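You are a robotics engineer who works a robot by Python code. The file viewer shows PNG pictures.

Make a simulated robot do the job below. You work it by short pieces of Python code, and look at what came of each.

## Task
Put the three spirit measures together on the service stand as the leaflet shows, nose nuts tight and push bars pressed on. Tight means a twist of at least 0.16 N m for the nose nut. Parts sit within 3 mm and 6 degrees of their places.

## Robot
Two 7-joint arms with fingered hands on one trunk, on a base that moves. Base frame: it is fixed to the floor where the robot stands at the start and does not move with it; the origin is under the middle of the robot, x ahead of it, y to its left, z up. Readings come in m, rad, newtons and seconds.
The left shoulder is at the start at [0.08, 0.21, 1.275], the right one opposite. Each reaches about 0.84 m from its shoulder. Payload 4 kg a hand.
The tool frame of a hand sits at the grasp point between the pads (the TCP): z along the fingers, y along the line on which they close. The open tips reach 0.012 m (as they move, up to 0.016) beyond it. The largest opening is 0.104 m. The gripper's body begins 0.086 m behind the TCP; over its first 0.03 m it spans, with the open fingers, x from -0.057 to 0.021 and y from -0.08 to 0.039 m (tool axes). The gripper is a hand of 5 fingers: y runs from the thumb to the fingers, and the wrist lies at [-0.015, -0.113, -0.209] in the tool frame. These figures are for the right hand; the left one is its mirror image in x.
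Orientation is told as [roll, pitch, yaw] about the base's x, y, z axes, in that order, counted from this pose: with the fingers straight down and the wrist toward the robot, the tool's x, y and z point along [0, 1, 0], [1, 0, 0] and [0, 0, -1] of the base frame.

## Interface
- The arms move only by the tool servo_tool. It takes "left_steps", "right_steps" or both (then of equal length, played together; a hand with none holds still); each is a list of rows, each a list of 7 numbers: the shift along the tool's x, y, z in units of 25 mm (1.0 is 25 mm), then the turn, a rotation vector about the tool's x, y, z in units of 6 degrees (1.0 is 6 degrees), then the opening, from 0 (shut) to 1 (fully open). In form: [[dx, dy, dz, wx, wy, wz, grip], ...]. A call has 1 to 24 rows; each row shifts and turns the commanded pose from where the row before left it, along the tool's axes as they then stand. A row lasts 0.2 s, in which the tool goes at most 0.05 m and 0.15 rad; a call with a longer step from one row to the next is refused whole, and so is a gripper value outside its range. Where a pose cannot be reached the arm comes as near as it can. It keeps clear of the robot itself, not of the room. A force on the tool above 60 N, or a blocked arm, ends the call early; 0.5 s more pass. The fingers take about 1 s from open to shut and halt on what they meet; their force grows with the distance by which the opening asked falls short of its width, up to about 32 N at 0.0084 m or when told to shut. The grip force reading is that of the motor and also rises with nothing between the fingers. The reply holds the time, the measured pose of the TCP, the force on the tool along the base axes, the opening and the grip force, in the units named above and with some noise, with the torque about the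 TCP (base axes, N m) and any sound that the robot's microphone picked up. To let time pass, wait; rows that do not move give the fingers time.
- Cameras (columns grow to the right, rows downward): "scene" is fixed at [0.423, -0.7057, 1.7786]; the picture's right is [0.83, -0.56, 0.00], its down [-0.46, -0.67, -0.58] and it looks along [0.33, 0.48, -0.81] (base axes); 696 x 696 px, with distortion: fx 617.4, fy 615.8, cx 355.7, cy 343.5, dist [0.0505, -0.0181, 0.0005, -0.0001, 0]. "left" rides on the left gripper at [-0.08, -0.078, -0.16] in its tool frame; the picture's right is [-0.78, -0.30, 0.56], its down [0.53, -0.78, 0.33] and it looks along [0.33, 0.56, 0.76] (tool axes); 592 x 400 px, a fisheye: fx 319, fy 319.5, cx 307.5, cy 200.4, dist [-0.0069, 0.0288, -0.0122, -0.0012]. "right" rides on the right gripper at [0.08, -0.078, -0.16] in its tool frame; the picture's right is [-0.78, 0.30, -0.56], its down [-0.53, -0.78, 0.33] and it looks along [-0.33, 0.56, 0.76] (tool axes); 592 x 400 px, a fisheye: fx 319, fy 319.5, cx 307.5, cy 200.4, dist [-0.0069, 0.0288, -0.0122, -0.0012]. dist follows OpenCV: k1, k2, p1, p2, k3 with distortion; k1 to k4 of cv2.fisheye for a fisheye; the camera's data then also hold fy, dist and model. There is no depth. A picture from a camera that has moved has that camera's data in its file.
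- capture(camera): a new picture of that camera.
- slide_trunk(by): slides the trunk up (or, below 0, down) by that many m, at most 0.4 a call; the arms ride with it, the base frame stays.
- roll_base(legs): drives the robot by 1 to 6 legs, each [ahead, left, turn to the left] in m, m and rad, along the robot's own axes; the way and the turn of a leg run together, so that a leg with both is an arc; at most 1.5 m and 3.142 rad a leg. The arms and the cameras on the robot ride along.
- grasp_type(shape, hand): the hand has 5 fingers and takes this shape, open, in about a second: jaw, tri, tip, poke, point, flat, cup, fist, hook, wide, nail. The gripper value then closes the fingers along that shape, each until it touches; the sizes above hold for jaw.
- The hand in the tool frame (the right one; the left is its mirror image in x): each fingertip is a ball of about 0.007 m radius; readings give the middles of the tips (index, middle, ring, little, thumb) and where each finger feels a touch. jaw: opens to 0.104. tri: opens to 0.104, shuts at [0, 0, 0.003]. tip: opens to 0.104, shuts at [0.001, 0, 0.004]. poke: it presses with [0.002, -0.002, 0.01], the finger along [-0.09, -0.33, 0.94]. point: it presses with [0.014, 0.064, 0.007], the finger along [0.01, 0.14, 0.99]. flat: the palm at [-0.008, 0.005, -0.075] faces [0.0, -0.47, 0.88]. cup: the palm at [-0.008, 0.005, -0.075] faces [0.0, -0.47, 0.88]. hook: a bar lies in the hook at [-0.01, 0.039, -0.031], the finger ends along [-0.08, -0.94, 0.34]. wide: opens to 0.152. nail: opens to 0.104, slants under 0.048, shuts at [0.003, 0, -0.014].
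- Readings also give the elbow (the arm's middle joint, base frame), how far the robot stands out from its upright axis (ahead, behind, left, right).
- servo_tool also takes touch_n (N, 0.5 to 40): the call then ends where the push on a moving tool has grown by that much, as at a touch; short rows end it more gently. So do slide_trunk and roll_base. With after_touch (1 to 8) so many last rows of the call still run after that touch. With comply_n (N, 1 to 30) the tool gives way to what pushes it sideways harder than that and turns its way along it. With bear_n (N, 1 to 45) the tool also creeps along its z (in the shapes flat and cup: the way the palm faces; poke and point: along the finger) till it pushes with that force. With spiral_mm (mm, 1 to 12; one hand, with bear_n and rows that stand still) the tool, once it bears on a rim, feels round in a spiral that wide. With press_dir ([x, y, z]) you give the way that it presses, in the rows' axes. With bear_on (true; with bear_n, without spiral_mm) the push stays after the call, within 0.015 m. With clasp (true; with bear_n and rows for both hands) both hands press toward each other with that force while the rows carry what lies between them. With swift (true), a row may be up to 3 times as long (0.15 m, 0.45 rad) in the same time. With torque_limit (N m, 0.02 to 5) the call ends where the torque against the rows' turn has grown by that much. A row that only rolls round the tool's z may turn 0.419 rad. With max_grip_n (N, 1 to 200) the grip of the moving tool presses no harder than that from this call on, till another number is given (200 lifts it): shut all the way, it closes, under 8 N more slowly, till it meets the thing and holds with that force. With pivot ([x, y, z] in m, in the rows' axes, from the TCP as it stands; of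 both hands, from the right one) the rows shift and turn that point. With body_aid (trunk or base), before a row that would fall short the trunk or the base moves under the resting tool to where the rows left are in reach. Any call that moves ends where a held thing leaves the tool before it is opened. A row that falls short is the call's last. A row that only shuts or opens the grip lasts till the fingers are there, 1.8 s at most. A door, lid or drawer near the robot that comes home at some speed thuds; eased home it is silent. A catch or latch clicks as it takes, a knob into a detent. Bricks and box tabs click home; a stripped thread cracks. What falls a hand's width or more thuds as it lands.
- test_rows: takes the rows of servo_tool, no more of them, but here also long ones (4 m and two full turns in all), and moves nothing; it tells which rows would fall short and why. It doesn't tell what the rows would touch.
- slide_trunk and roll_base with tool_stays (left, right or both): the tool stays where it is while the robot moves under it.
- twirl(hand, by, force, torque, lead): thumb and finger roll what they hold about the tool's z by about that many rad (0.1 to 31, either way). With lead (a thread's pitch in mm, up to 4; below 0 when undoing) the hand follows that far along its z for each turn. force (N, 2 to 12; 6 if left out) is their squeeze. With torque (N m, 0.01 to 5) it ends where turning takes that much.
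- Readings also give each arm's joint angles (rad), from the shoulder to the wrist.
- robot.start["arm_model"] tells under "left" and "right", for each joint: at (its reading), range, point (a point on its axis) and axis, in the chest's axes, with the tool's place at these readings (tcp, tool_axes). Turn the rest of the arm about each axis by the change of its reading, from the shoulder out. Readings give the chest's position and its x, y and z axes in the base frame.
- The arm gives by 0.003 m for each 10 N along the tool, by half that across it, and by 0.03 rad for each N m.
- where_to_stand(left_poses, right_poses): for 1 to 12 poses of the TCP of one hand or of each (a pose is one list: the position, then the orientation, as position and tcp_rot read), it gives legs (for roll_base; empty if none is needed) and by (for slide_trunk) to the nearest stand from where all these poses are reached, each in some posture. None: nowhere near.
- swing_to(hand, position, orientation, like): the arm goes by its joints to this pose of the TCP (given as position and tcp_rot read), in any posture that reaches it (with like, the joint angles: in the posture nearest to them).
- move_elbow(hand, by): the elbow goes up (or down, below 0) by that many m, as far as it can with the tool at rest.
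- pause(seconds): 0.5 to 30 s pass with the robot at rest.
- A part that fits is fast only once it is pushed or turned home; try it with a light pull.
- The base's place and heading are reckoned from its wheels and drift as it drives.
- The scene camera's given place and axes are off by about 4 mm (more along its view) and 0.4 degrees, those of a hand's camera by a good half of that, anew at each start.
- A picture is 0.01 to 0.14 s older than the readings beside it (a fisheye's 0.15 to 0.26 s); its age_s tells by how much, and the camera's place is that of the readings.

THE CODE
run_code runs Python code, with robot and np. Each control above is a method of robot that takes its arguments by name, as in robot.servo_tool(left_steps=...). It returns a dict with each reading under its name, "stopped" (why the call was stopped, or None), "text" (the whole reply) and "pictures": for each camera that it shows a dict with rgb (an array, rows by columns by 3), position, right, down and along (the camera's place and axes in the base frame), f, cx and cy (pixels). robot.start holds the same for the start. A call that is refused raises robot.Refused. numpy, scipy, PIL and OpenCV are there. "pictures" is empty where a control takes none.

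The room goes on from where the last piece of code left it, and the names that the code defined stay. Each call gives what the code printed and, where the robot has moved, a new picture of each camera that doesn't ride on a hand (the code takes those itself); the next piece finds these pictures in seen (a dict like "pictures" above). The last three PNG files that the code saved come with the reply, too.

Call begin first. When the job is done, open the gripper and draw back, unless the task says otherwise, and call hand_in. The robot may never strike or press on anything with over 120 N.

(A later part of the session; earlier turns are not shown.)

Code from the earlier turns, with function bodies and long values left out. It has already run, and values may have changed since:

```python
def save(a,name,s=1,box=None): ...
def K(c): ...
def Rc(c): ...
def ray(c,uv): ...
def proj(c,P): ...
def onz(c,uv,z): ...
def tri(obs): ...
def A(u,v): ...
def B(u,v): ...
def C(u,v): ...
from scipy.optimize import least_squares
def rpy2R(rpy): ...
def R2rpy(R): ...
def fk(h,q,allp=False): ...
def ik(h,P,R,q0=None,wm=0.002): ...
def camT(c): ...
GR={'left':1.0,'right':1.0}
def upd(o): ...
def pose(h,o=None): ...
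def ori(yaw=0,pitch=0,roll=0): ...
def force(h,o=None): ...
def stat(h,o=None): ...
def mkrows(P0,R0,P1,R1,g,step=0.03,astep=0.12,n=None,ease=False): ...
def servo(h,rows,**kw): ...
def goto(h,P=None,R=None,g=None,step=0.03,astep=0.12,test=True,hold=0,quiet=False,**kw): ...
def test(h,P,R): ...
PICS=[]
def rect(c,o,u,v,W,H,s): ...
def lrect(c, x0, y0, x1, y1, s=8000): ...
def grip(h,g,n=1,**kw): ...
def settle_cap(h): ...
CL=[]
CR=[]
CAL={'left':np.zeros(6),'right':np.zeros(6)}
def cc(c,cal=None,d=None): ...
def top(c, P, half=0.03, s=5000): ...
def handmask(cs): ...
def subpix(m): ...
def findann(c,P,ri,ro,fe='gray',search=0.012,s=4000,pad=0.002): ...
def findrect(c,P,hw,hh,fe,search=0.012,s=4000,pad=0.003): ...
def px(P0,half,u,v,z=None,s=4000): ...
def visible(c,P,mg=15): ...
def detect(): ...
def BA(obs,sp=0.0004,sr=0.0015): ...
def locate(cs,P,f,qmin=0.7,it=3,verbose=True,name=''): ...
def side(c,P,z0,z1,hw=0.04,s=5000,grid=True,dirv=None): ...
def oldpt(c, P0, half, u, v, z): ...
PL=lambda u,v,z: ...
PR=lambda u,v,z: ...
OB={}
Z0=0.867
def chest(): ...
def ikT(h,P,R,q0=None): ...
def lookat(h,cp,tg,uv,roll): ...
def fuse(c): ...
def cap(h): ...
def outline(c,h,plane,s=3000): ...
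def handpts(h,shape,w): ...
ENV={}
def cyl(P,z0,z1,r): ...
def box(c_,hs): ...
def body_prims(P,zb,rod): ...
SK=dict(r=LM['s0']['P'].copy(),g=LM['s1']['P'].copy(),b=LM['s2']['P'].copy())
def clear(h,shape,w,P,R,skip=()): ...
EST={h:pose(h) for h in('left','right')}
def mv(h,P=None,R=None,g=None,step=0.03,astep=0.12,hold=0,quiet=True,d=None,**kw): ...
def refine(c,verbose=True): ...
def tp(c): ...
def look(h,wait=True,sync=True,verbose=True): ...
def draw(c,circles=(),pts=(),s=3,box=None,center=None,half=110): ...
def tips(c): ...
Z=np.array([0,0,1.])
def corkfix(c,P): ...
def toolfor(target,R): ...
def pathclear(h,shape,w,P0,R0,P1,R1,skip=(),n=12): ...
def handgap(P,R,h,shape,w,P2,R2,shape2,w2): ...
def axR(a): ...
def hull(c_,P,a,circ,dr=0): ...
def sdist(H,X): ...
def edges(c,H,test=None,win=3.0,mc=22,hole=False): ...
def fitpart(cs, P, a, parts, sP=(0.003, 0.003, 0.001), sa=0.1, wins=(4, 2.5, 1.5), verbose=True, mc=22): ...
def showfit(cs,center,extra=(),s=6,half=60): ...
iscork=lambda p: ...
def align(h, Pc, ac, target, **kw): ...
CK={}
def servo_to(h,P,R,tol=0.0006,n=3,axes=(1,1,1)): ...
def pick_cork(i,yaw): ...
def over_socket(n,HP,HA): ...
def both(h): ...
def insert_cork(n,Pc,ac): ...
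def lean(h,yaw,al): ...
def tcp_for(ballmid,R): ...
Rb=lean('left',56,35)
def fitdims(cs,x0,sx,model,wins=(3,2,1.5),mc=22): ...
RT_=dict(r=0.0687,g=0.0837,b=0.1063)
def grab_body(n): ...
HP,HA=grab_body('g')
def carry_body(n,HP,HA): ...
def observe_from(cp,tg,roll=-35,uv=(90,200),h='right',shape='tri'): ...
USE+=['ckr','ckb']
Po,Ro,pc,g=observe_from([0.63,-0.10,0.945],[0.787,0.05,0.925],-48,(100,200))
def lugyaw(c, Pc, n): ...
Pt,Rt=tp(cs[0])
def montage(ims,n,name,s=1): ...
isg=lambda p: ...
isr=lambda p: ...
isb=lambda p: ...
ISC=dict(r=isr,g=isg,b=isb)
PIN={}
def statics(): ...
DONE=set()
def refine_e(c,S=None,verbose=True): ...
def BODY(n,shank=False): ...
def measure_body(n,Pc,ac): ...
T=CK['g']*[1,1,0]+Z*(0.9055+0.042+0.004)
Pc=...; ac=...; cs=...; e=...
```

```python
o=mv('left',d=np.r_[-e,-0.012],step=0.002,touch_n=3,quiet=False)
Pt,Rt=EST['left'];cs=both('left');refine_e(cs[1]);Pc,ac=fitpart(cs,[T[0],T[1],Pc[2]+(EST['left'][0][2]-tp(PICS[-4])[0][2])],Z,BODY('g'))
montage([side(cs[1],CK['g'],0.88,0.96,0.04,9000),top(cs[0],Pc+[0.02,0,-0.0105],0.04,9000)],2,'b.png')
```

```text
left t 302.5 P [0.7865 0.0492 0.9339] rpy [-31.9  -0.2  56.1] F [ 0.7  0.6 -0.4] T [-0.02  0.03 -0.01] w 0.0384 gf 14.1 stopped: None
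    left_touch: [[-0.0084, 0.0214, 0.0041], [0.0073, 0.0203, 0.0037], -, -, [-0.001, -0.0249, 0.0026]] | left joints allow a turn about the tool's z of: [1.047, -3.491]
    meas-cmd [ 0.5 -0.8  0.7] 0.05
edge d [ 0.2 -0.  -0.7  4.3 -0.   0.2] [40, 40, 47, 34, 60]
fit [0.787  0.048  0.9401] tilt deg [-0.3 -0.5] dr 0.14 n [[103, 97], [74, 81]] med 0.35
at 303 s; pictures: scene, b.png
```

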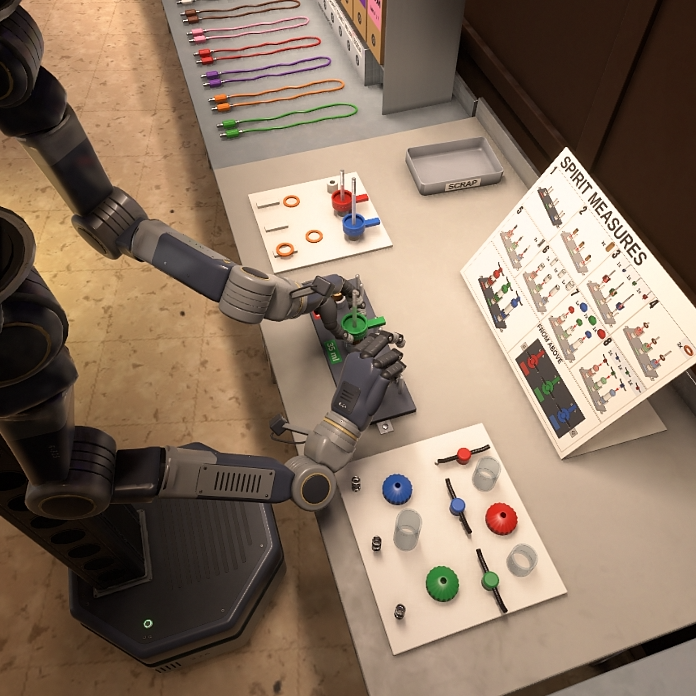

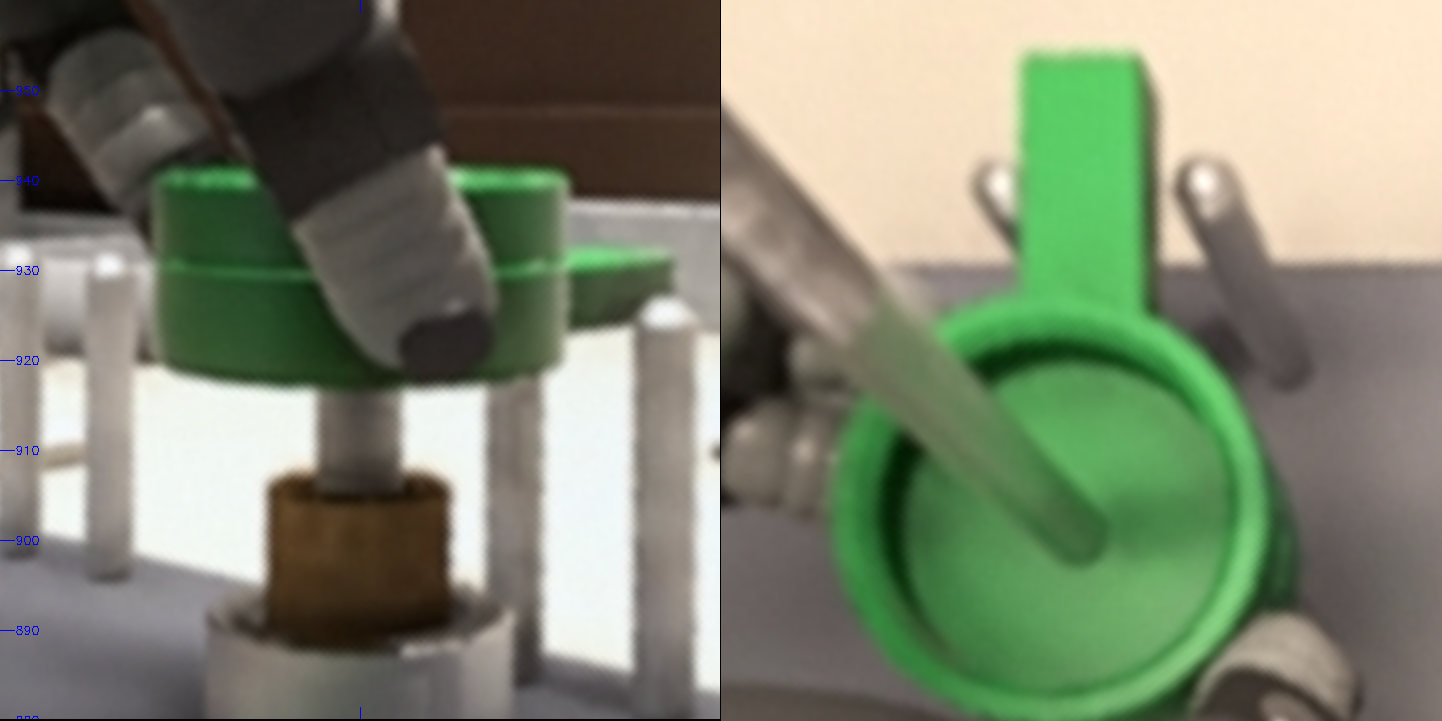

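```python
Pt,Rt=EST['left'];HP2=Rt.T@(Pc-Pt)
o=mv('left',d=-Z*0.019,step=0.002,touch_n=5,quiet=False)
cs=both('left');refine_e(cs[1]);Pt,Rt=EST['left'];Pc,ac=fitpart(cs,Pt+Rt@HP2,Z,BODY('g'))
montage([side(cs[1],CK['g'],0.88,0.96,0.04,9000),top(cs[0],Pc+[0.02,0,-0.0105],0.04,9000)],2,'b.png')
```

```text
left t 305.6 P [0.7865 0.049  0.9199] rpy [-31.9  -0.2  56.1] F [-0.1  1.1 -0.9] T [ 0.03  0.01 -0.03] w 0.0378 gf 14.3 stopped: stopped in row 10 (left hand): the force on the tool changed by as much as was asked; the commanded pose now lies on the row's line, as far along as the tool got
    left_touch: [[-0.0072, 0.0216, 0.0039], [0.0076, 0.0209, 0.0043], -, -, [-0.001, -0.0237, 0.004]] | left joints allow a turn about the tool's z of: [1.047, -3.491] | stopped in row 10 (left hand): the force on the tool changed by as much as was asked; the commanded pose now lies on the row's line, as far along as the tool got
    meas-cmd [ 0.8 -1.3  5.5] 0.14
edge d [-0.1  0.1 -0.5  3.7 -0.  -0.1] [36, 17, 49, 38, 64]
fit [0.7877 0.0466 0.9274] tilt deg [ 0.6 -0.2] dr 0.11 n [[103, 95], [35, 83]] med 0.215
at 306 s; pictures: scene, b.png
```

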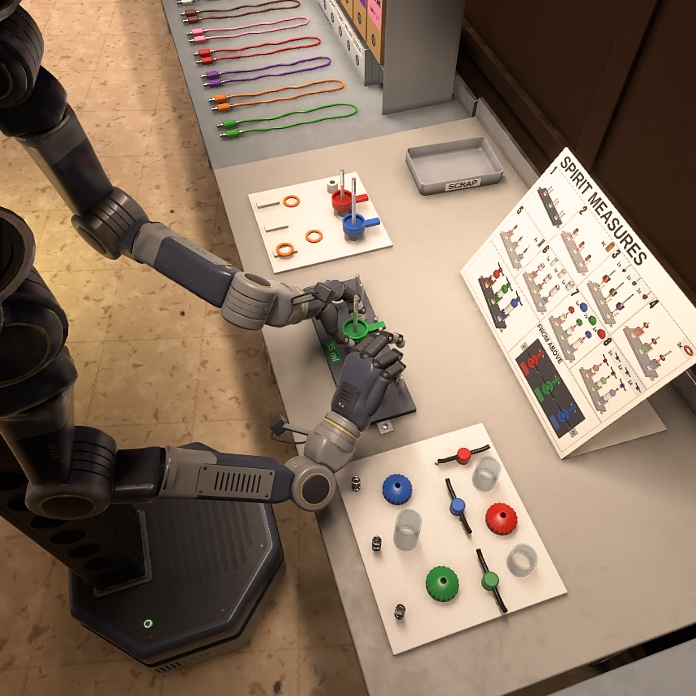

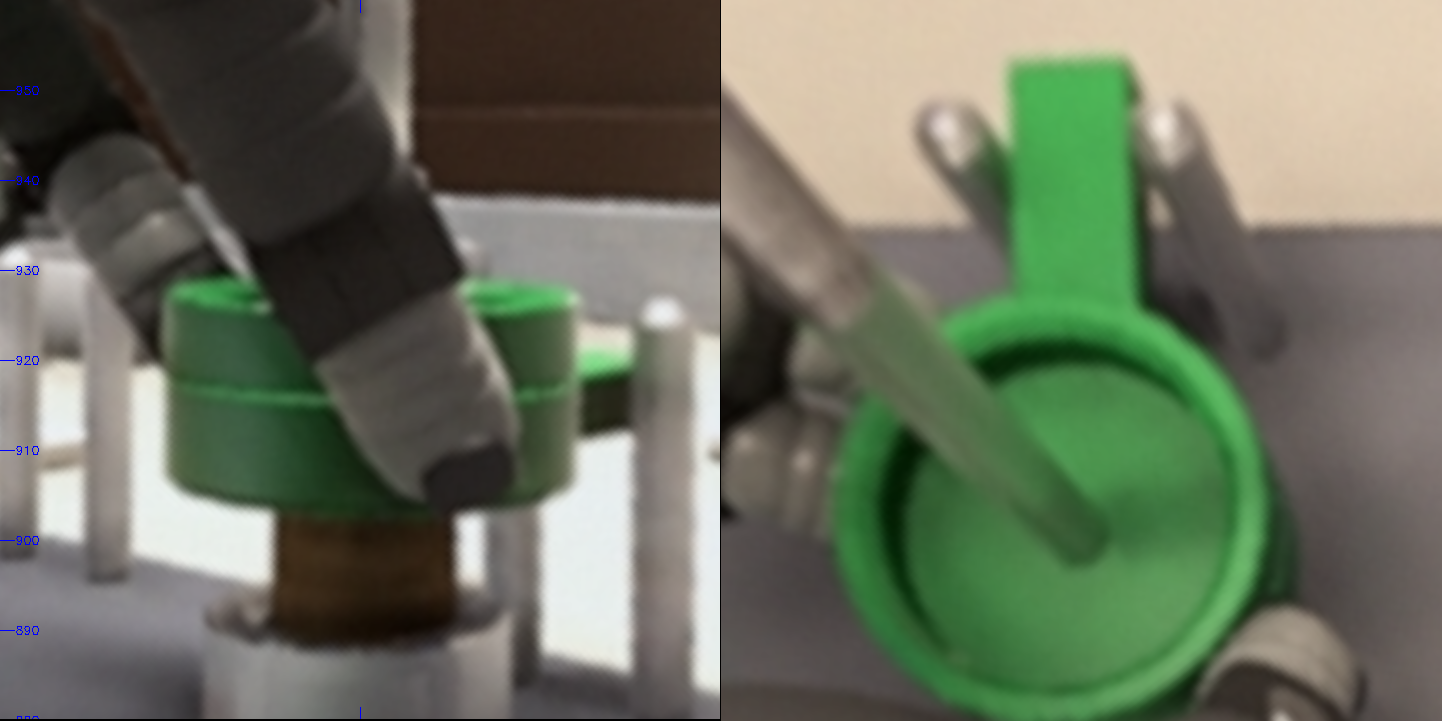

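```python
mv('left',d=[-0.0008,0.001,0],step=0.002)
def press(h,n,rows=6,dirw=-Z,**kw):
    P,R=EST[h];o=servo(h,[[0,0,0,0,0,0,GR[h]]]*rows,bear_n=n,press_dir=[float(v) for v in R.T@dirw],**kw);P1,R1=pose(h);EST[h]=(P1,R1);stat(h);return o
press('left',5)
def release_body(n):
    grip('left',0.56,2);EST['left']=pose('left');R=EST['left'][1];mv('left',d=-R[:,2]*0.04,step=0.008);mv('left',d=-R[:,2]*0.04+[-0.01,0,0],step=0.015)
    cs=both('left');refine_e(cs[1]);Pc,ac=fitpart(cs,CK[n]+Z*0.02,Z,BODY(n));BD[n]=(Pc,ac)
    montage([side(cs[1],SK[n],0.88,0.96,0.04,9000),top(cs[0],SK[n]*[1,1,0]+[0.02,0,Pc[2]-0.0105],0.04,9000)],2,'b.png');ENV['body'+n]=body_prims(Pc,Pc[2]-0.02,RT_[n]+0.02)
BD={};release_body('g')
```

```text
left t 307.8 P [0.7861 0.0509 0.9203] rpy [-32.2  -0.1  56.1] F [-0.4  0.1  4.6] T [-0.04 -0.03 -0.05] w 0.0374 gf 13.9 stopped: None
    left_mean force: [-0.27, -0.27, 3.8] | left_touch: [[-0.007, 0.0216, 0.0038], [0.007, 0.0212, 0.0036], -, -, [-0.001, -0.0245, 0.0046]] | right_mean force: [-0.05, 0.18, -0.05] | left joints allow a turn about the tool's z of: [1.047, -3.491]
left t 313.4 P [0.7384 0.0763 0.9855] rpy [-32.1  -0.2  56.1] F [-0.8  0.2  0. ] T [-0.01 -0.    0.01] w 0.0585 gf 0.0 stopped: None
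    left joints allow a turn about the tool's z of: [2.094, -1.047]
    meas-cmd [-2.2  2.  -3. ] 0.0
edge d [-0.2 -0.2 -0.4  5.2  0.  -0.2] [42, 17, 47, 35, 57]
fit [0.7873 0.0478 0.9271] tilt deg [-0.3 -0.3] dr 0.21 n [[101, 60], [74, 78]] med 0.19
at 314 s; pictures: scene, b.png
```

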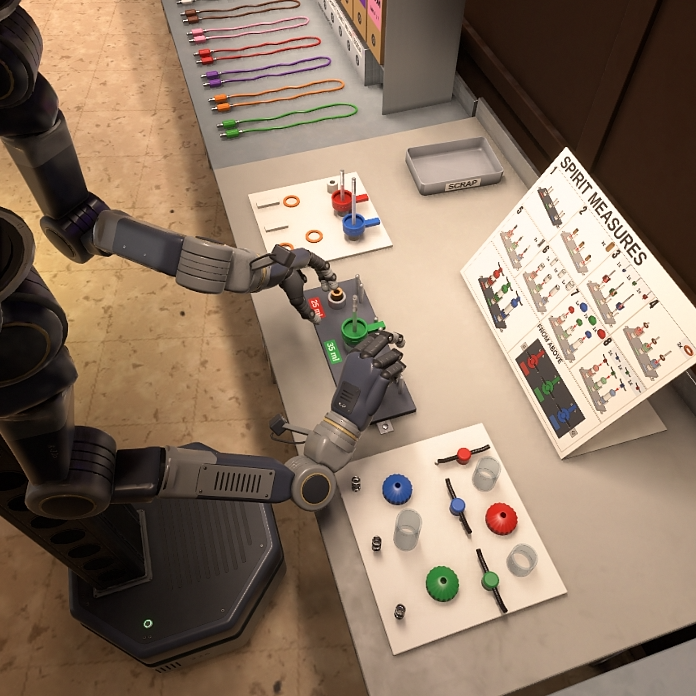

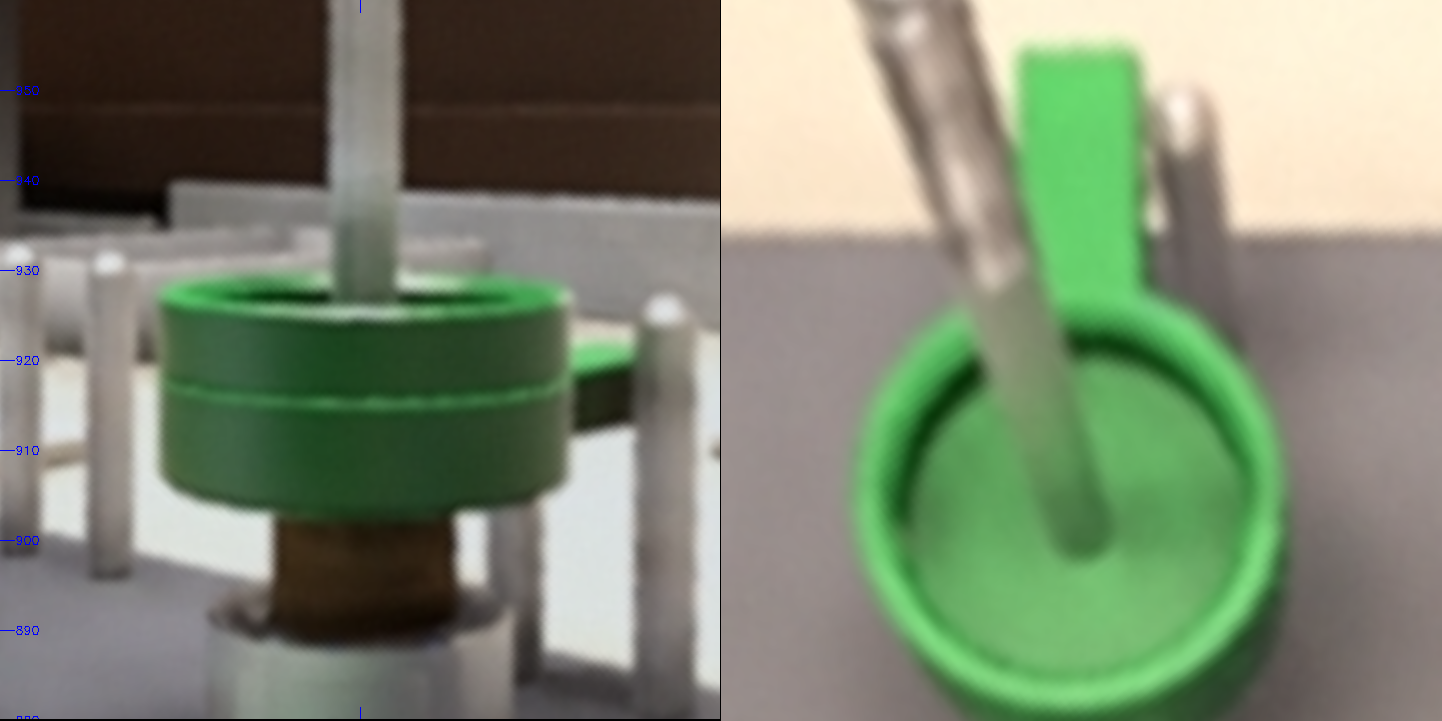

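```python
DONE.add('g')
def approach_body(n):
    Pg=tcp_for(OB['body'+n]*[1,1,0]+Z*0.9022,Rb);back=-Rb[:,2]
    print(pathclear('left','tri',0.066,Pg+back*0.09,Rb,Pg+back*0.02,Rb))
    W=Pg+back*0.10;W[2]=1.0
    P0,R0=EST['left'];W0=np.array([0.72,P0[1]+0.02,1.0]);W1=np.array([0.74,W[1],1.0])
    for a,b in((P0,W0),(W0,W1),(W1,W)):print(pathclear('left','tri',0.066,a,Rb,b,Rb)[:2],end=' ')
    mv('left',W0,Rb,g=0.63);mv('left',W1);mv('left',W);mv('left',Pg+back*0.04,Rb,step=0.015)
    c=servo_to('left',Pg+back*0.04,Rb,0.001,2)
    P,a=fitpart([c],OB['body'+n],Z,BODY(n),sP=(.003,.003,.0004),sa=0.01)
approach_body('r');HP,HA=grab_body('r')
```

```text
(np.float64(0.013), 'bodyr', array([ 0.   , -0.04 ,  0.003]))
(np.float64(0.0466), 'bodyg') (np.float64(0.0725), 'bodyg') (np.float64(0.0561), 'bodyr') servo err mm [1.6 0.1 0.4] tries 1
fit [0.8708 0.3877 0.9124] tilt deg [-0.4 -0.1] dr 0.18 n [[77, 69]] med 0.175
servo err mm [-0.5  0.5  1.1] tries 2
left t 330.5 P [0.869  0.3882 0.9039] rpy [-35.2  -0.4  56.1] F [ 1.2  1.3 -0.4] T [ 0.03 -0.03 -0.04] w 0.036 gf 13.7 stopped: None
    left_mean force: [0.33, 0.15, 0.04] | left_touch: [[-0.0084, 0.0191, 0.0036], [0.0075, 0.0213, 0.0036], -, -, [0.0, -0.0248, 0.0029]] | right_mean force: [0.14, 0.2, -0.04]
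no landmarks
seen pose [0.8697 0.3886 0.9039] [-35.27  -0.32  56.01] seen-cmd [ 0.1  0.3 -0.1]
fit [0.8696 0.3868 0.9125] tilt deg [-0.   0.4] dr 0.11 n [[81, 67]] med 0.17
at 331 s; pictures: scene, a.png
```

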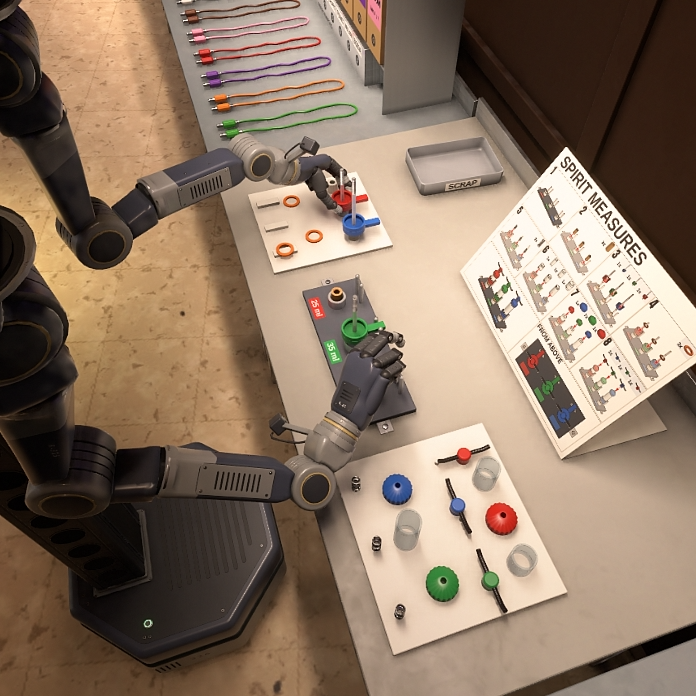

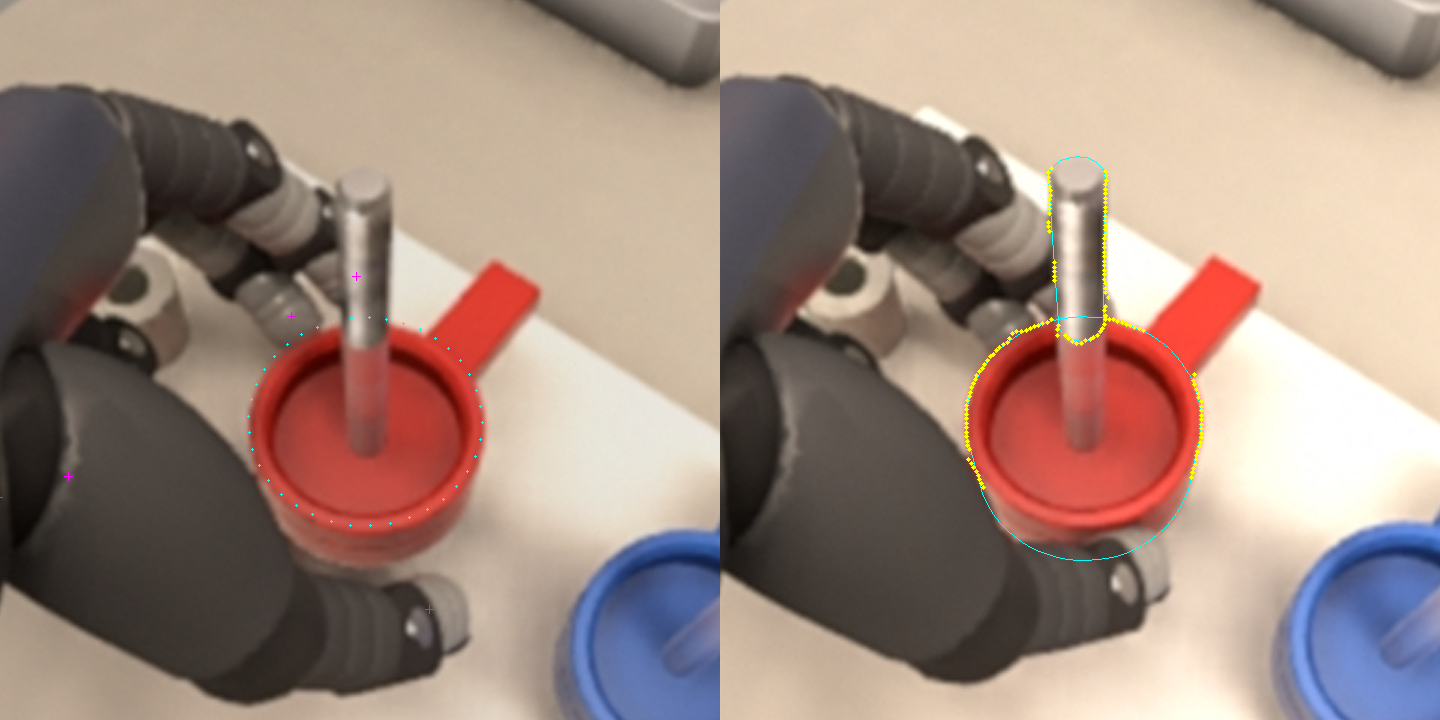

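```python
del ENV['bodyr']
Po,Ro,pc,g=observe_from([0.62,-0.07,0.945],[0.787,0.153,0.925],-45,(60,200))
T=carry_body('r',HP,HA)
if pc>0.015: mv('right',Po,Ro,step=0.015);look('right')
def line_up(n):
    look('left');Pt,Rt=EST['left'];Pc,ac,cs=measure_body(n,Pt+Rt@HP,Rt@HA)
    T=CK[n]*[1,1,0]+Z*(0.9055+0.042+0.004)
    for k in range(4):
        align('left',Pc,ac,T,step=0.003,astep=0.04)
        Pc,ac,cs=measure_body(n,T,Z);e=(Pc-ac*0.042-T)[:2];print('err',e*1000,cs[0].get('d'),cs[1]['d'])
        if np.linalg.norm(e)<0.0005:break
    montage(showfit(cs,Pc+Z*0.01,s=3,half=120),2,'a.png')
    montage([side(cs[1],CK[n],0.88,0.96,0.04,9000),top(cs[0],Pc+[0.02,0,-0.0105],0.04,9000)],2,'b.png');return Pc,ac,e
Pc,ac,e=line_up('r')
```

```text
obs [ 0.801  -0.0251  1.0025] (np.float64(0.0292), 'table', array([-0.015, -0.113, -0.209])) 0.32256947714451506 (np.float64(2.4902475925253983e-05), np.float64(0.42714045282424085))
lm ['l1'] d [ 0.4 -0.1  0.6  0.1 -0.1 -0.1] res 0.05
seen pose [ 0.8011 -0.0236  1.0019] [-43.68 -73.1   78.26] seen-cmd [ 0.1  1.5 -0.6]
no landmarks
seen pose [0.7869 0.1557 0.9522] [-34.91  -0.31  55.8 ] seen-cmd [0.5 0.9 0.3]
fit [0.7864 0.1537 0.9607] tilt deg [0.  0.2] dr 0.1 n [[96, 87, 8], [41, 67, 49]] med 0.235
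fit [0.7873 0.1523 0.9523] tilt deg [0.3 0.2] dr 0.2 n [[98, 81, 6], [51, 62, 42]] med 0.265
err [ 0.7309 -0.7741] None [ 0.0005 -0.0002  0.0005  0.0003 -0.0001 -0.0001]
fit [0.7854 0.1529 0.9508] tilt deg [ 0.3 -0. ] dr 0.15 n [[101, 89, 8], [43, 58, 45]] med 0.215
err [-1.0622  0.0284] None [ 0.0005 -0.0001  0.0005  0.0003 -0.0001 -0.0001]
fit [0.7857 0.1522 0.9517] tilt deg [-0.2  0. ] dr 0.13 n [[97, 88, 8], [41, 64, 36]] med 0.225
err [-0.422  -0.8028] None [ 0.0007 -0.      0.0005  0.0006 -0.0001 -0.0003]
fit [0.7867 0.1538 0.9519] tilt deg [-0.2  0.1] dr 0.14 n [[101, 86, 10], [50, 63, 45]] med 0.23
err [0.5556 0.8386] None [ 0.0008  0.0001  0.0005  0.0002 -0.0001 -0.0002]
at 347 s; pictures: scene, a.png, b.png
```

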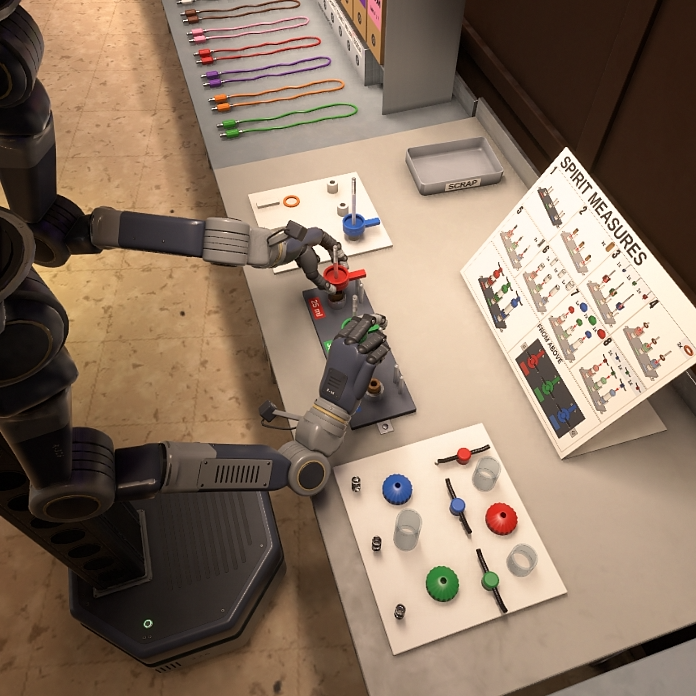

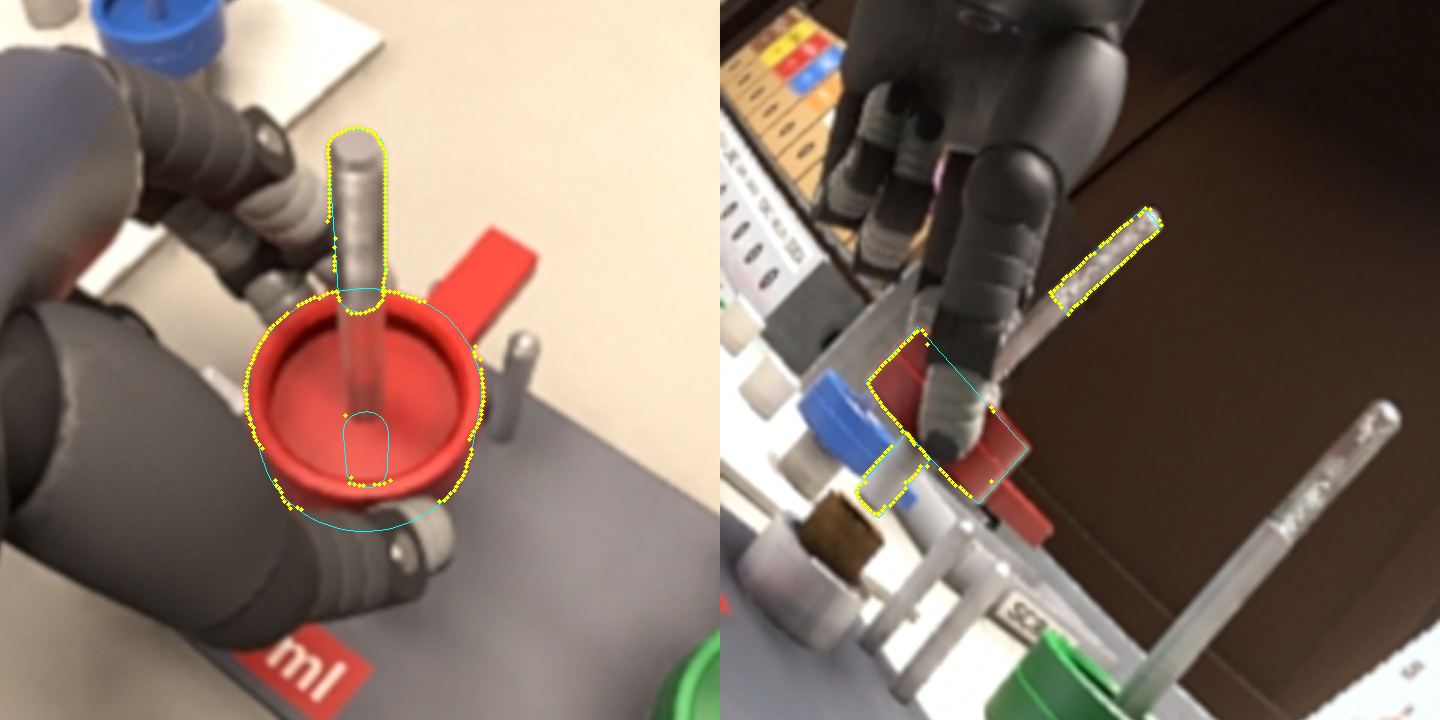

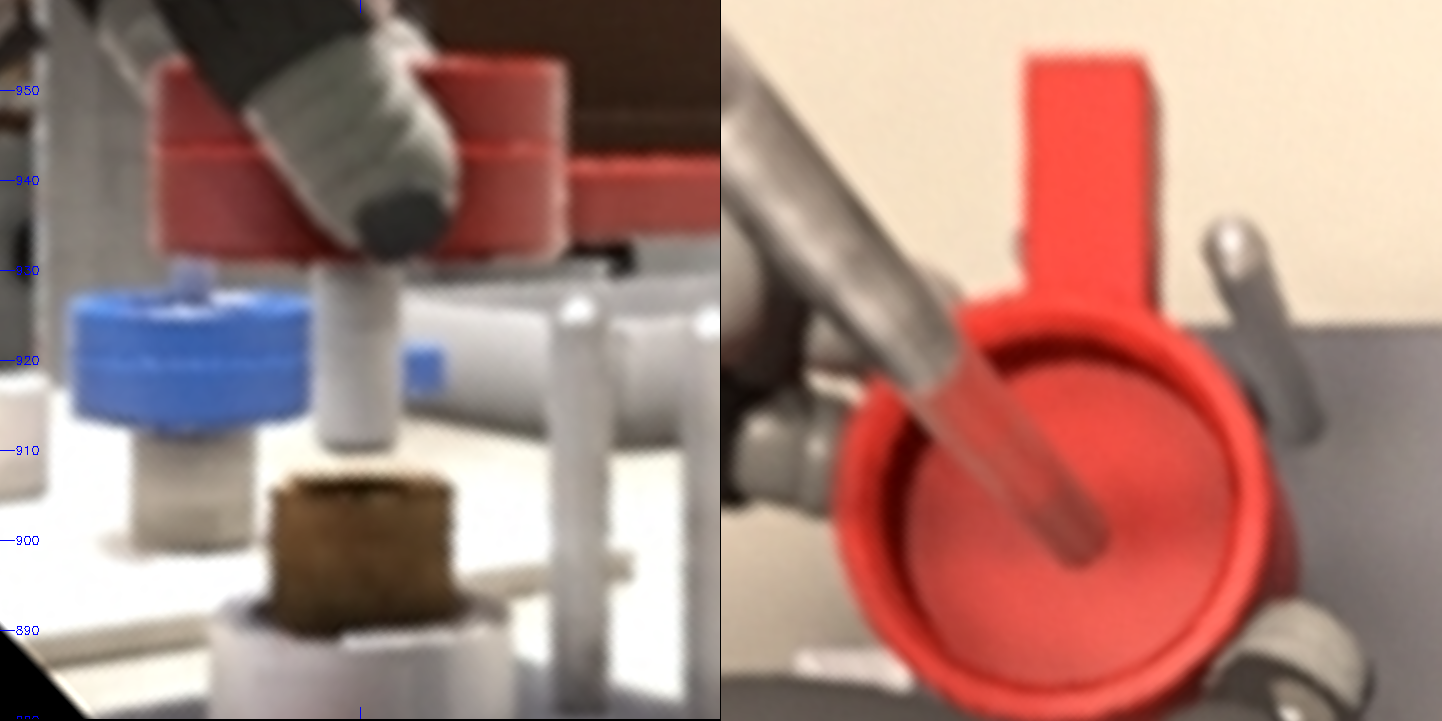

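```python
def sink_body(n,Pc,e):
    Pt,Rt=EST['left'];HP2=Rt.T@(Pc-Pt)
    o=mv('left',d=np.r_[-e,-0.012],step=0.002,touch_n=3,quiet=False)
    cs=both('left');refine_e(cs[1]);Pt,Rt=EST['left'];Pc,ac=fitpart(cs,Pt+Rt@HP2,Z,BODY(n))
    if not o['stopped']:
        o=mv('left',d=np.r_[(SK[n]-Pc)[:2]*0.6,-0.019],step=0.002,touch_n=5,quiet=False)
        cs=both('left');refine_e(cs[1]);Pt,Rt=EST['left'];Pc,ac=fitpart(cs,Pt+Rt@HP2,Z,BODY(n))
    montage([side(cs[1],CK[n],0.88,0.96,0.04,9000),top(cs[0],Pc+[0.02,0,-0.0105],0.04,9000)],2,'b.png');return Pc
Pc=sink_body('r',Pc,np.array([0.0006,0.0002]))
```

```text
left t 348.5 P [0.7866 0.1559 0.9317] rpy [-35.2  -0.9  55.8] F [-0.6 -0.2 -0.4] T [-0.03 -0.02 -0.02] w 0.0364 gf 14.1 stopped: None
    left_touch: [[-0.008, 0.0201, 0.0041], [0.0082, 0.0207, 0.0038], -, -, [-0.0009, -0.0243, 0.003]] | left joints allow a turn about the tool's z of: [2.094, -3.84]
    meas-cmd [ 0.6  0.3 -0.3] 0.09
edge d [ 0.6 -0.1  0.4  0.3 -0.1 -0.2] [31, 69, 54]
fit [0.7874 0.1545 0.9391] tilt deg [-0.9  0.4] dr 0.24 n [[94, 84], [48, 65]] med 0.295
left t 351.6 P [0.7865 0.1554 0.9186] rpy [-35.1  -1.   55.9] F [ 0.6 -0.2  0.5] T [ 0.05 -0.03  0.01] w 0.0362 gf 13.4 stopped: stopped in row 10 (left hand): the force on the tool changed by as much as was asked; the commanded pose now lies on the row's line, as far along as the tool got
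    left_touch: [[-0.008, 0.0204, 0.0036], [0.0085, 0.0207, 0.0042], -, -, [-0.0009, -0.0244, 0.0031]] | left joints allow a turn about the tool's z of: [2.094, -3.84] | stopped in row 10 (left hand): the force on the tool changed by as much as was asked; the commanded pose now lies on the row's line, as far along as the tool got
    meas-cmd [-0.1  0.3  5.6] 0.14
edge d [ 0.4 -0.2  0.3  0.1 -0.1 -0. ] [17, 61, 51]
fit [0.787  0.1537 0.9265] tilt deg [-0.   0.1] dr 0.14 n [[88, 82], [66, 47]] med 0.3
at 352 s; pictures: scene, b.png
```

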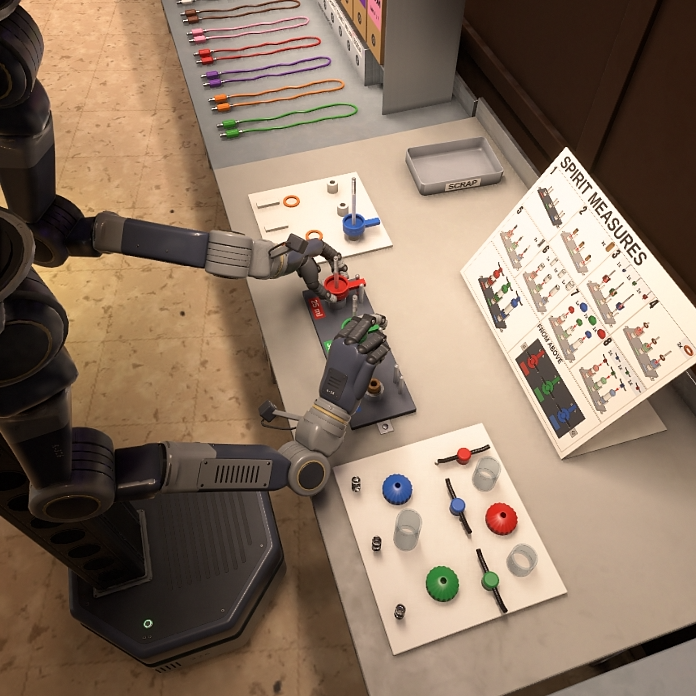

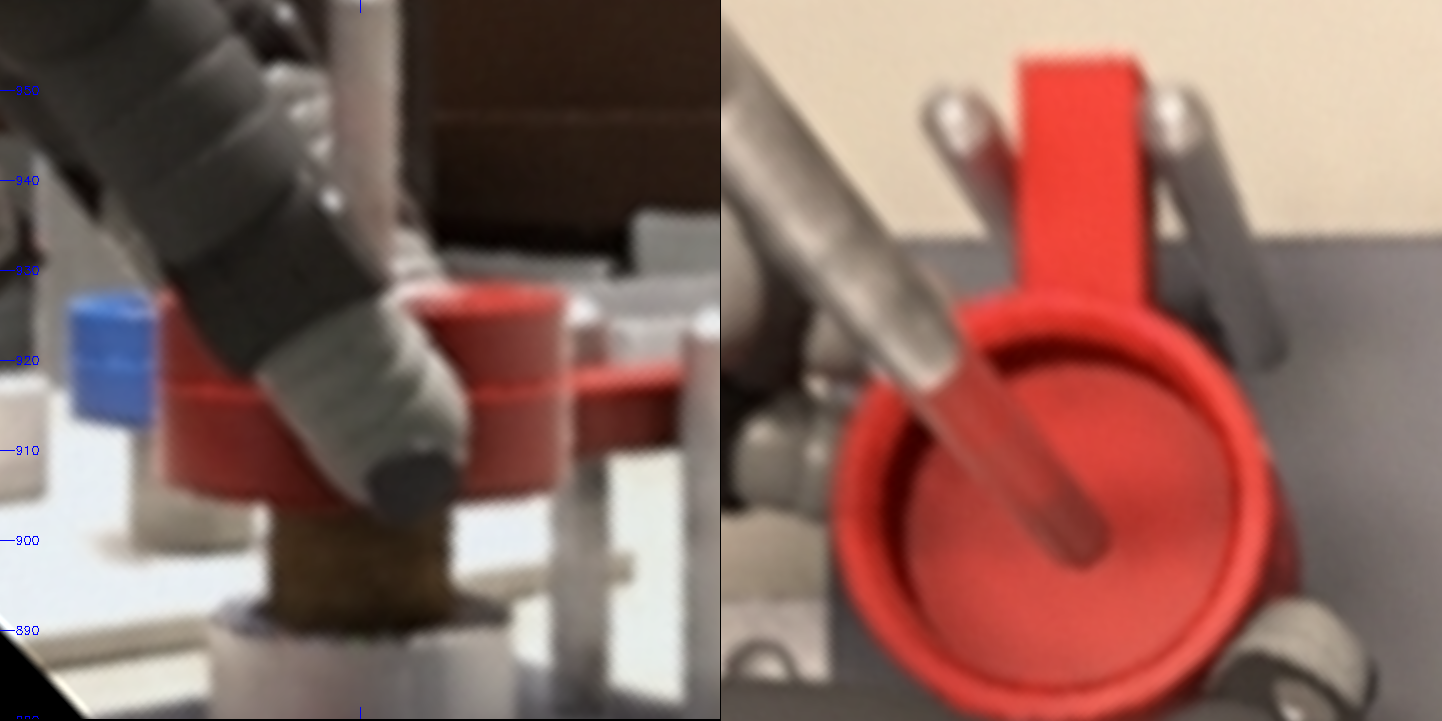

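```python
mv('left',d=[-0.0005,-0.0005,0],step=0.002);press('left',5);release_body('r');DONE.add('r');USE.remove('ckr')
for cp,roll in(([0.62,-0.19,0.955],-55),([0.62,-0.17,0.955],-60),([0.61,-0.19,0.96],-50)):observe_from(cp,[0.787,-0.057,0.925],roll,(80,200))
approach_body('b');HP,HA=grab_body('b')
```

```text
left t 353.8 P [0.7866 0.1555 0.9181] rpy [-35.4  -1.1  55.8] F [-0.7  0.1  5. ] T [ 0.03 -0.02  0.02] w 0.0367 gf 13.8 stopped: None
    left_mean force: [-0.23, -0.12, 3.6] | left_touch: [[-0.0079, 0.02, 0.0032], [0.0082, 0.0196, 0.0042], -, -, [-0.0009, -0.0242, 0.0027]] | right_mean force: [-0.13, -0.02, 0.27] | left joints allow a turn about the tool's z of: [2.094, -3.84]
edge d [ 1.  -0.1  0.3  0.3 -0.1 -0.3] [18, 62, 44]
fit [0.7862 0.1531 0.9267] tilt deg [-0.2 -0.2] dr 0.19 n [[102, 52], [77, 59]] med 0.27
obs [ 0.8051 -0.1696  1.0135] (np.float64(0.0291), 'table', array([-0.015, -0.113, -0.209])) 0.28832526821854393 (np.float64(1.3281089987402538e-05), np.float64(0.5063658615484035))
obs [ 0.8034 -0.157   1.0205] (np.float64(0.0291), 'table', array([-0.015, -0.113, -0.209])) 0.27023586465696375 (np.float64(1.5760139057875154e-05), np.float64(0.4032385877036382))
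obs [ 0.7992 -0.1804  1.0069] (np.float64(0.0291), 'table', array([-0.015, -0.113, -0.209])) 0.29932267544085694 (np.float64(1.2034968751290943e-05), np.float64(0.5812623394417189))
(np.float64(0.0132), 'bodyb', array([ 0.   , -0.04 ,  0.003]))
(np.float64(0.0479), 'bodyr') (np.float64(0.0729), 'bodyr') (np.float64(0.0533), 'bodyb') servo err mm [ 0.1 -0.2  0. ] tries 0
fit [0.8709 0.3126 0.9125] tilt deg [-0.  0.] dr 0.18 n [[73, 86]] med 0.13
servo err mm [-0.   1.3  1. ] tries 2
left t 373.0 P [0.8692 0.3126 0.9037] rpy [-35.2   0.4  56.1] F [ 0.9  1.1 -0.1] T [ 0.01 -0.01  0.  ] w 0.0366 gf 13.6 stopped: None
    left_mean force: [0.66, 0.88, 0.09] | left_touch: [[-0.0078, 0.0213, 0.0052], [0.0087, 0.0217, 0.0037], -, -, [-0.0007, -0.0225, 0.0026]] | right_mean force: [0.22, -0.16, 0.17]
no landmarks
seen pose [0.8695 0.3129 0.904 ] [-35.09   0.36  56.15] seen-cmd [ 0.1  0.3 -0.1]
fit [0.8696 0.3114 0.913 ] tilt deg [ 0.2 -0. ] dr 0.14 n [[82, 129]] med 0.125
at 374 s; pictures: scene, b.png, a.png
```

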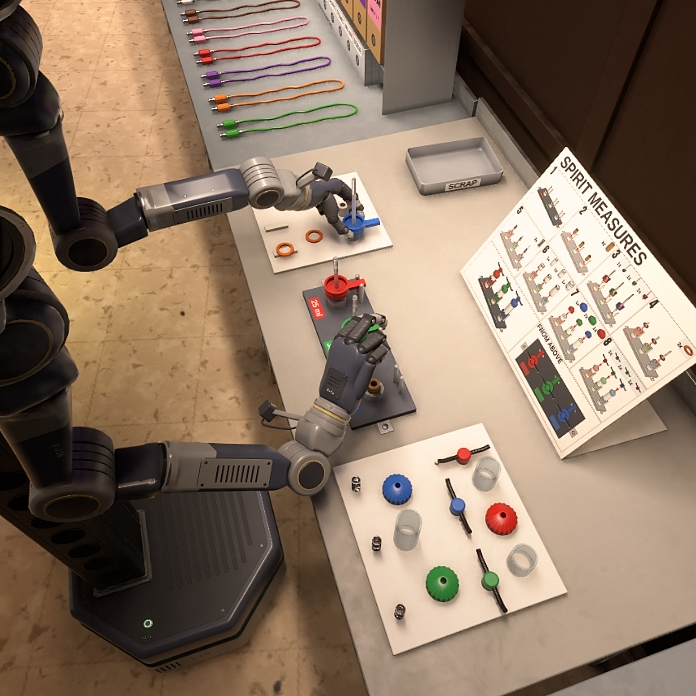

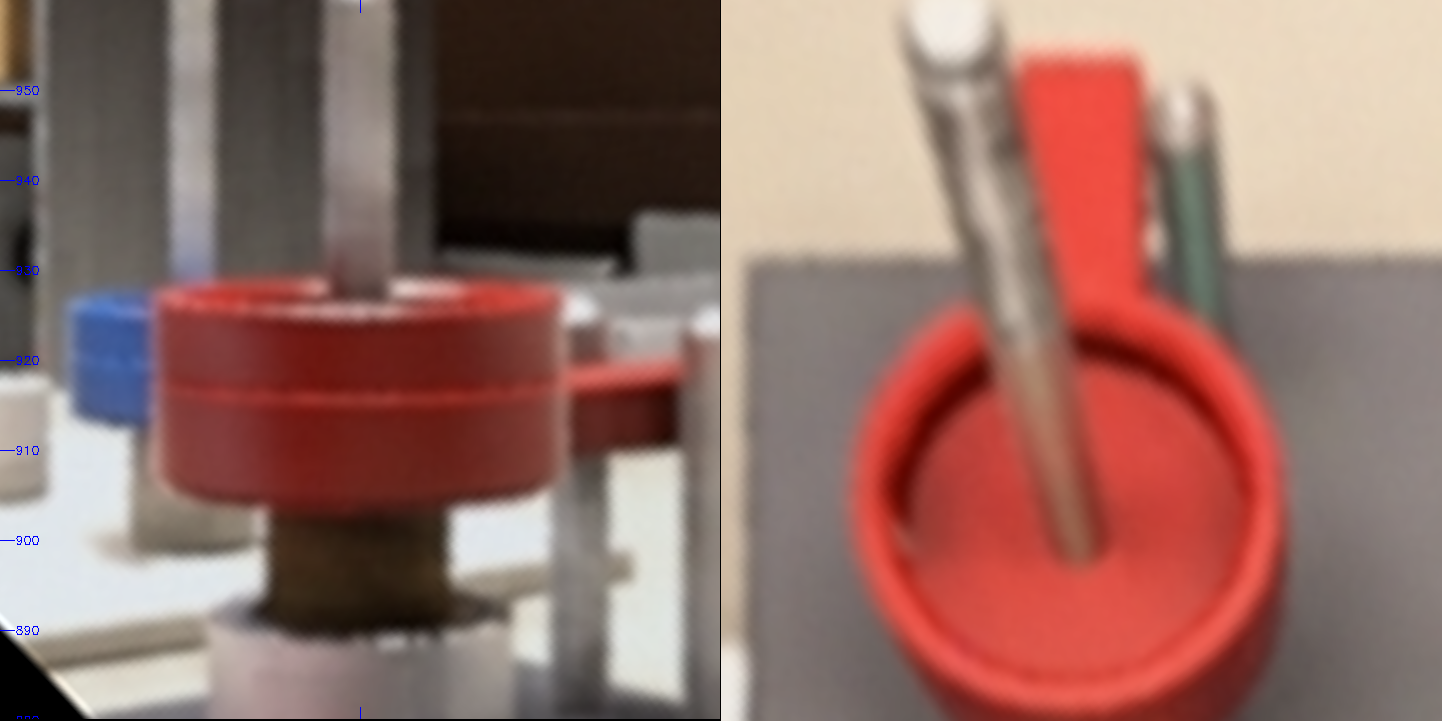

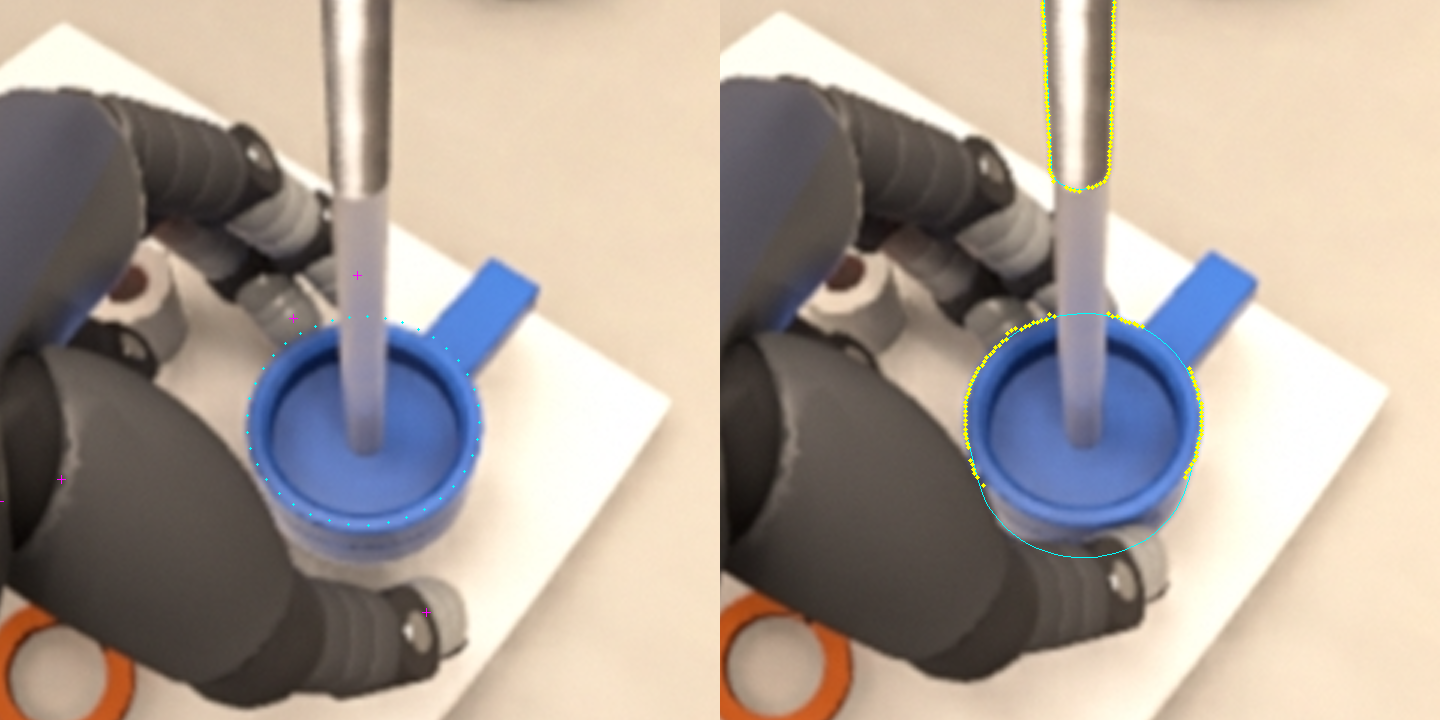

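```python
del ENV['bodyb']
ENV['holders']=[cyl(OB['body'+n],Z0,0.892,0.012) for n in 'rgb']
Po,Ro,pc,g=observe_from([0.61,-0.19,0.955],[0.787,-0.057,0.925],-52,(80,200));mv('right',Po,Ro,step=0.02);look('right')
o=mv('left',d=Z*0.03,step=0.005,touch_n=6);assert not o['stopped']
mv('left',d=Z*0.05,step=0.015)
R=axR(Rb@HA).T@Rb;T=CK['b']*[1,1,0]+Z*(0.9055+0.02+0.035)
W=[EST['left'][0],np.array([0.69,0.30,0.99])-R@HP,np.array([0.69,-0.057,0.99])-R@HP,T+Z*0.025-R@HP,T-R@HP]
pcs=[pathclear('left','tri',0.04,a,R,b,R,['stand']) for a,b in zip(W[:-1],W[1:])];print(pcs,[ikT('left',w,R)[1:3] for w in W],handgap(W[2],R,'left','tri',0.04,*EST['right'],'tri',0.02))
assert min(p_[0] for p_ in pcs)>0.015
for w in W[1:]: mv('left',w,R,step=0.025 if w is not W[-1] else 0.012)
Pc,ac,e=line_up('b')
```

```text
obs [ 0.7972 -0.1787  1.009 ] (np.float64(0.0291), 'table', array([-0.015, -0.113, -0.209])) 0.3936341235206974 (np.float64(1.2813488670980379e-05), np.float64(0.5407564060889216))
lm ['ckb'] d [ 0.3 -0.6 -0.4 -0.3 -0.1 -0.1] res 0.07
seen pose [ 0.7978 -0.1791  1.0096] [-51.04 -64.58  72.14] seen-cmd [ 0.6 -0.4  0.6]
[(np.float64(0.0771), 'holders', array([0.009, 0.027, 0.004])), (np.float64(0.0628), 'bodyr', array([-0.009,  0.027,  0.004])), (np.float64(0.0373), 'bodyg', array([ 0.009,  0.042, -0.045])), (np.float64(0.0342), 'corkb', array([0.009, 0.027, 0.004]))] [(np.float64(7.611455862145865e-07), np.float64(0.9045045033734378)), (np.float64(6.5736363292883055e-06), np.float64(0.4343577022234699)), (np.float64(1.3246421813025298e-05), np.float64(0.3422815487839366)), (np.float64(6.983696549324657e-06), np.float64(0.5995672434536219)), (np.float64(7.124773129461415e-06), np.float64(0.6470634742175387))] 0.1052831566441049
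no landmarks
seen pose [ 0.7858 -0.0554  0.9515] [-35.44   0.11  55.76] seen-cmd [-0.7  0.5  0. ]
fit [ 0.7859 -0.056   0.9588] tilt deg [-0.1  1.2] dr 0.1 n [[97, 65, 6], [45, 19, 63]] med 0.45
fit [ 0.7858 -0.0574  0.9514] tilt deg [1.  1.9] dr 0.17 n [[93, 131, 3], [42, 61, 56]] med 0.345
err [-1.5742 -1.478 ] None [ 0.0002  0.0004 -0.0006 -0.     -0.     -0.    ]
fit [ 0.7872 -0.0557  0.9522] tilt deg [-0.6 -0.4] dr 0.16 n [[84, 126, 4], [58, 65, 49]] med 0.235
err [1.0807 1.9998] None [ 0.0002  0.0004 -0.0008 -0.     -0.     -0.    ]
fit [ 0.7865 -0.0571  0.9508] tilt deg [ 0.2 -0.2] dr 0.12 n [[89, 133, 3], [55, 69, 50]] med 0.21
err [-0.2877  0.4311] None [ 0.0001  0.0004 -0.0007 -0.     -0.     -0.    ]
fit [ 0.7856 -0.0586  0.952 ] tilt deg [0.  0.4] dr 0.13 n [[95, 134, 4], [52, 65, 41]] med 0.195
err [-1.0463 -1.5384] None [ 0.0002  0.0005 -0.0007 -0.     -0.     -0.    ]
at 393 s; pictures: scene, a.png, b.png
```

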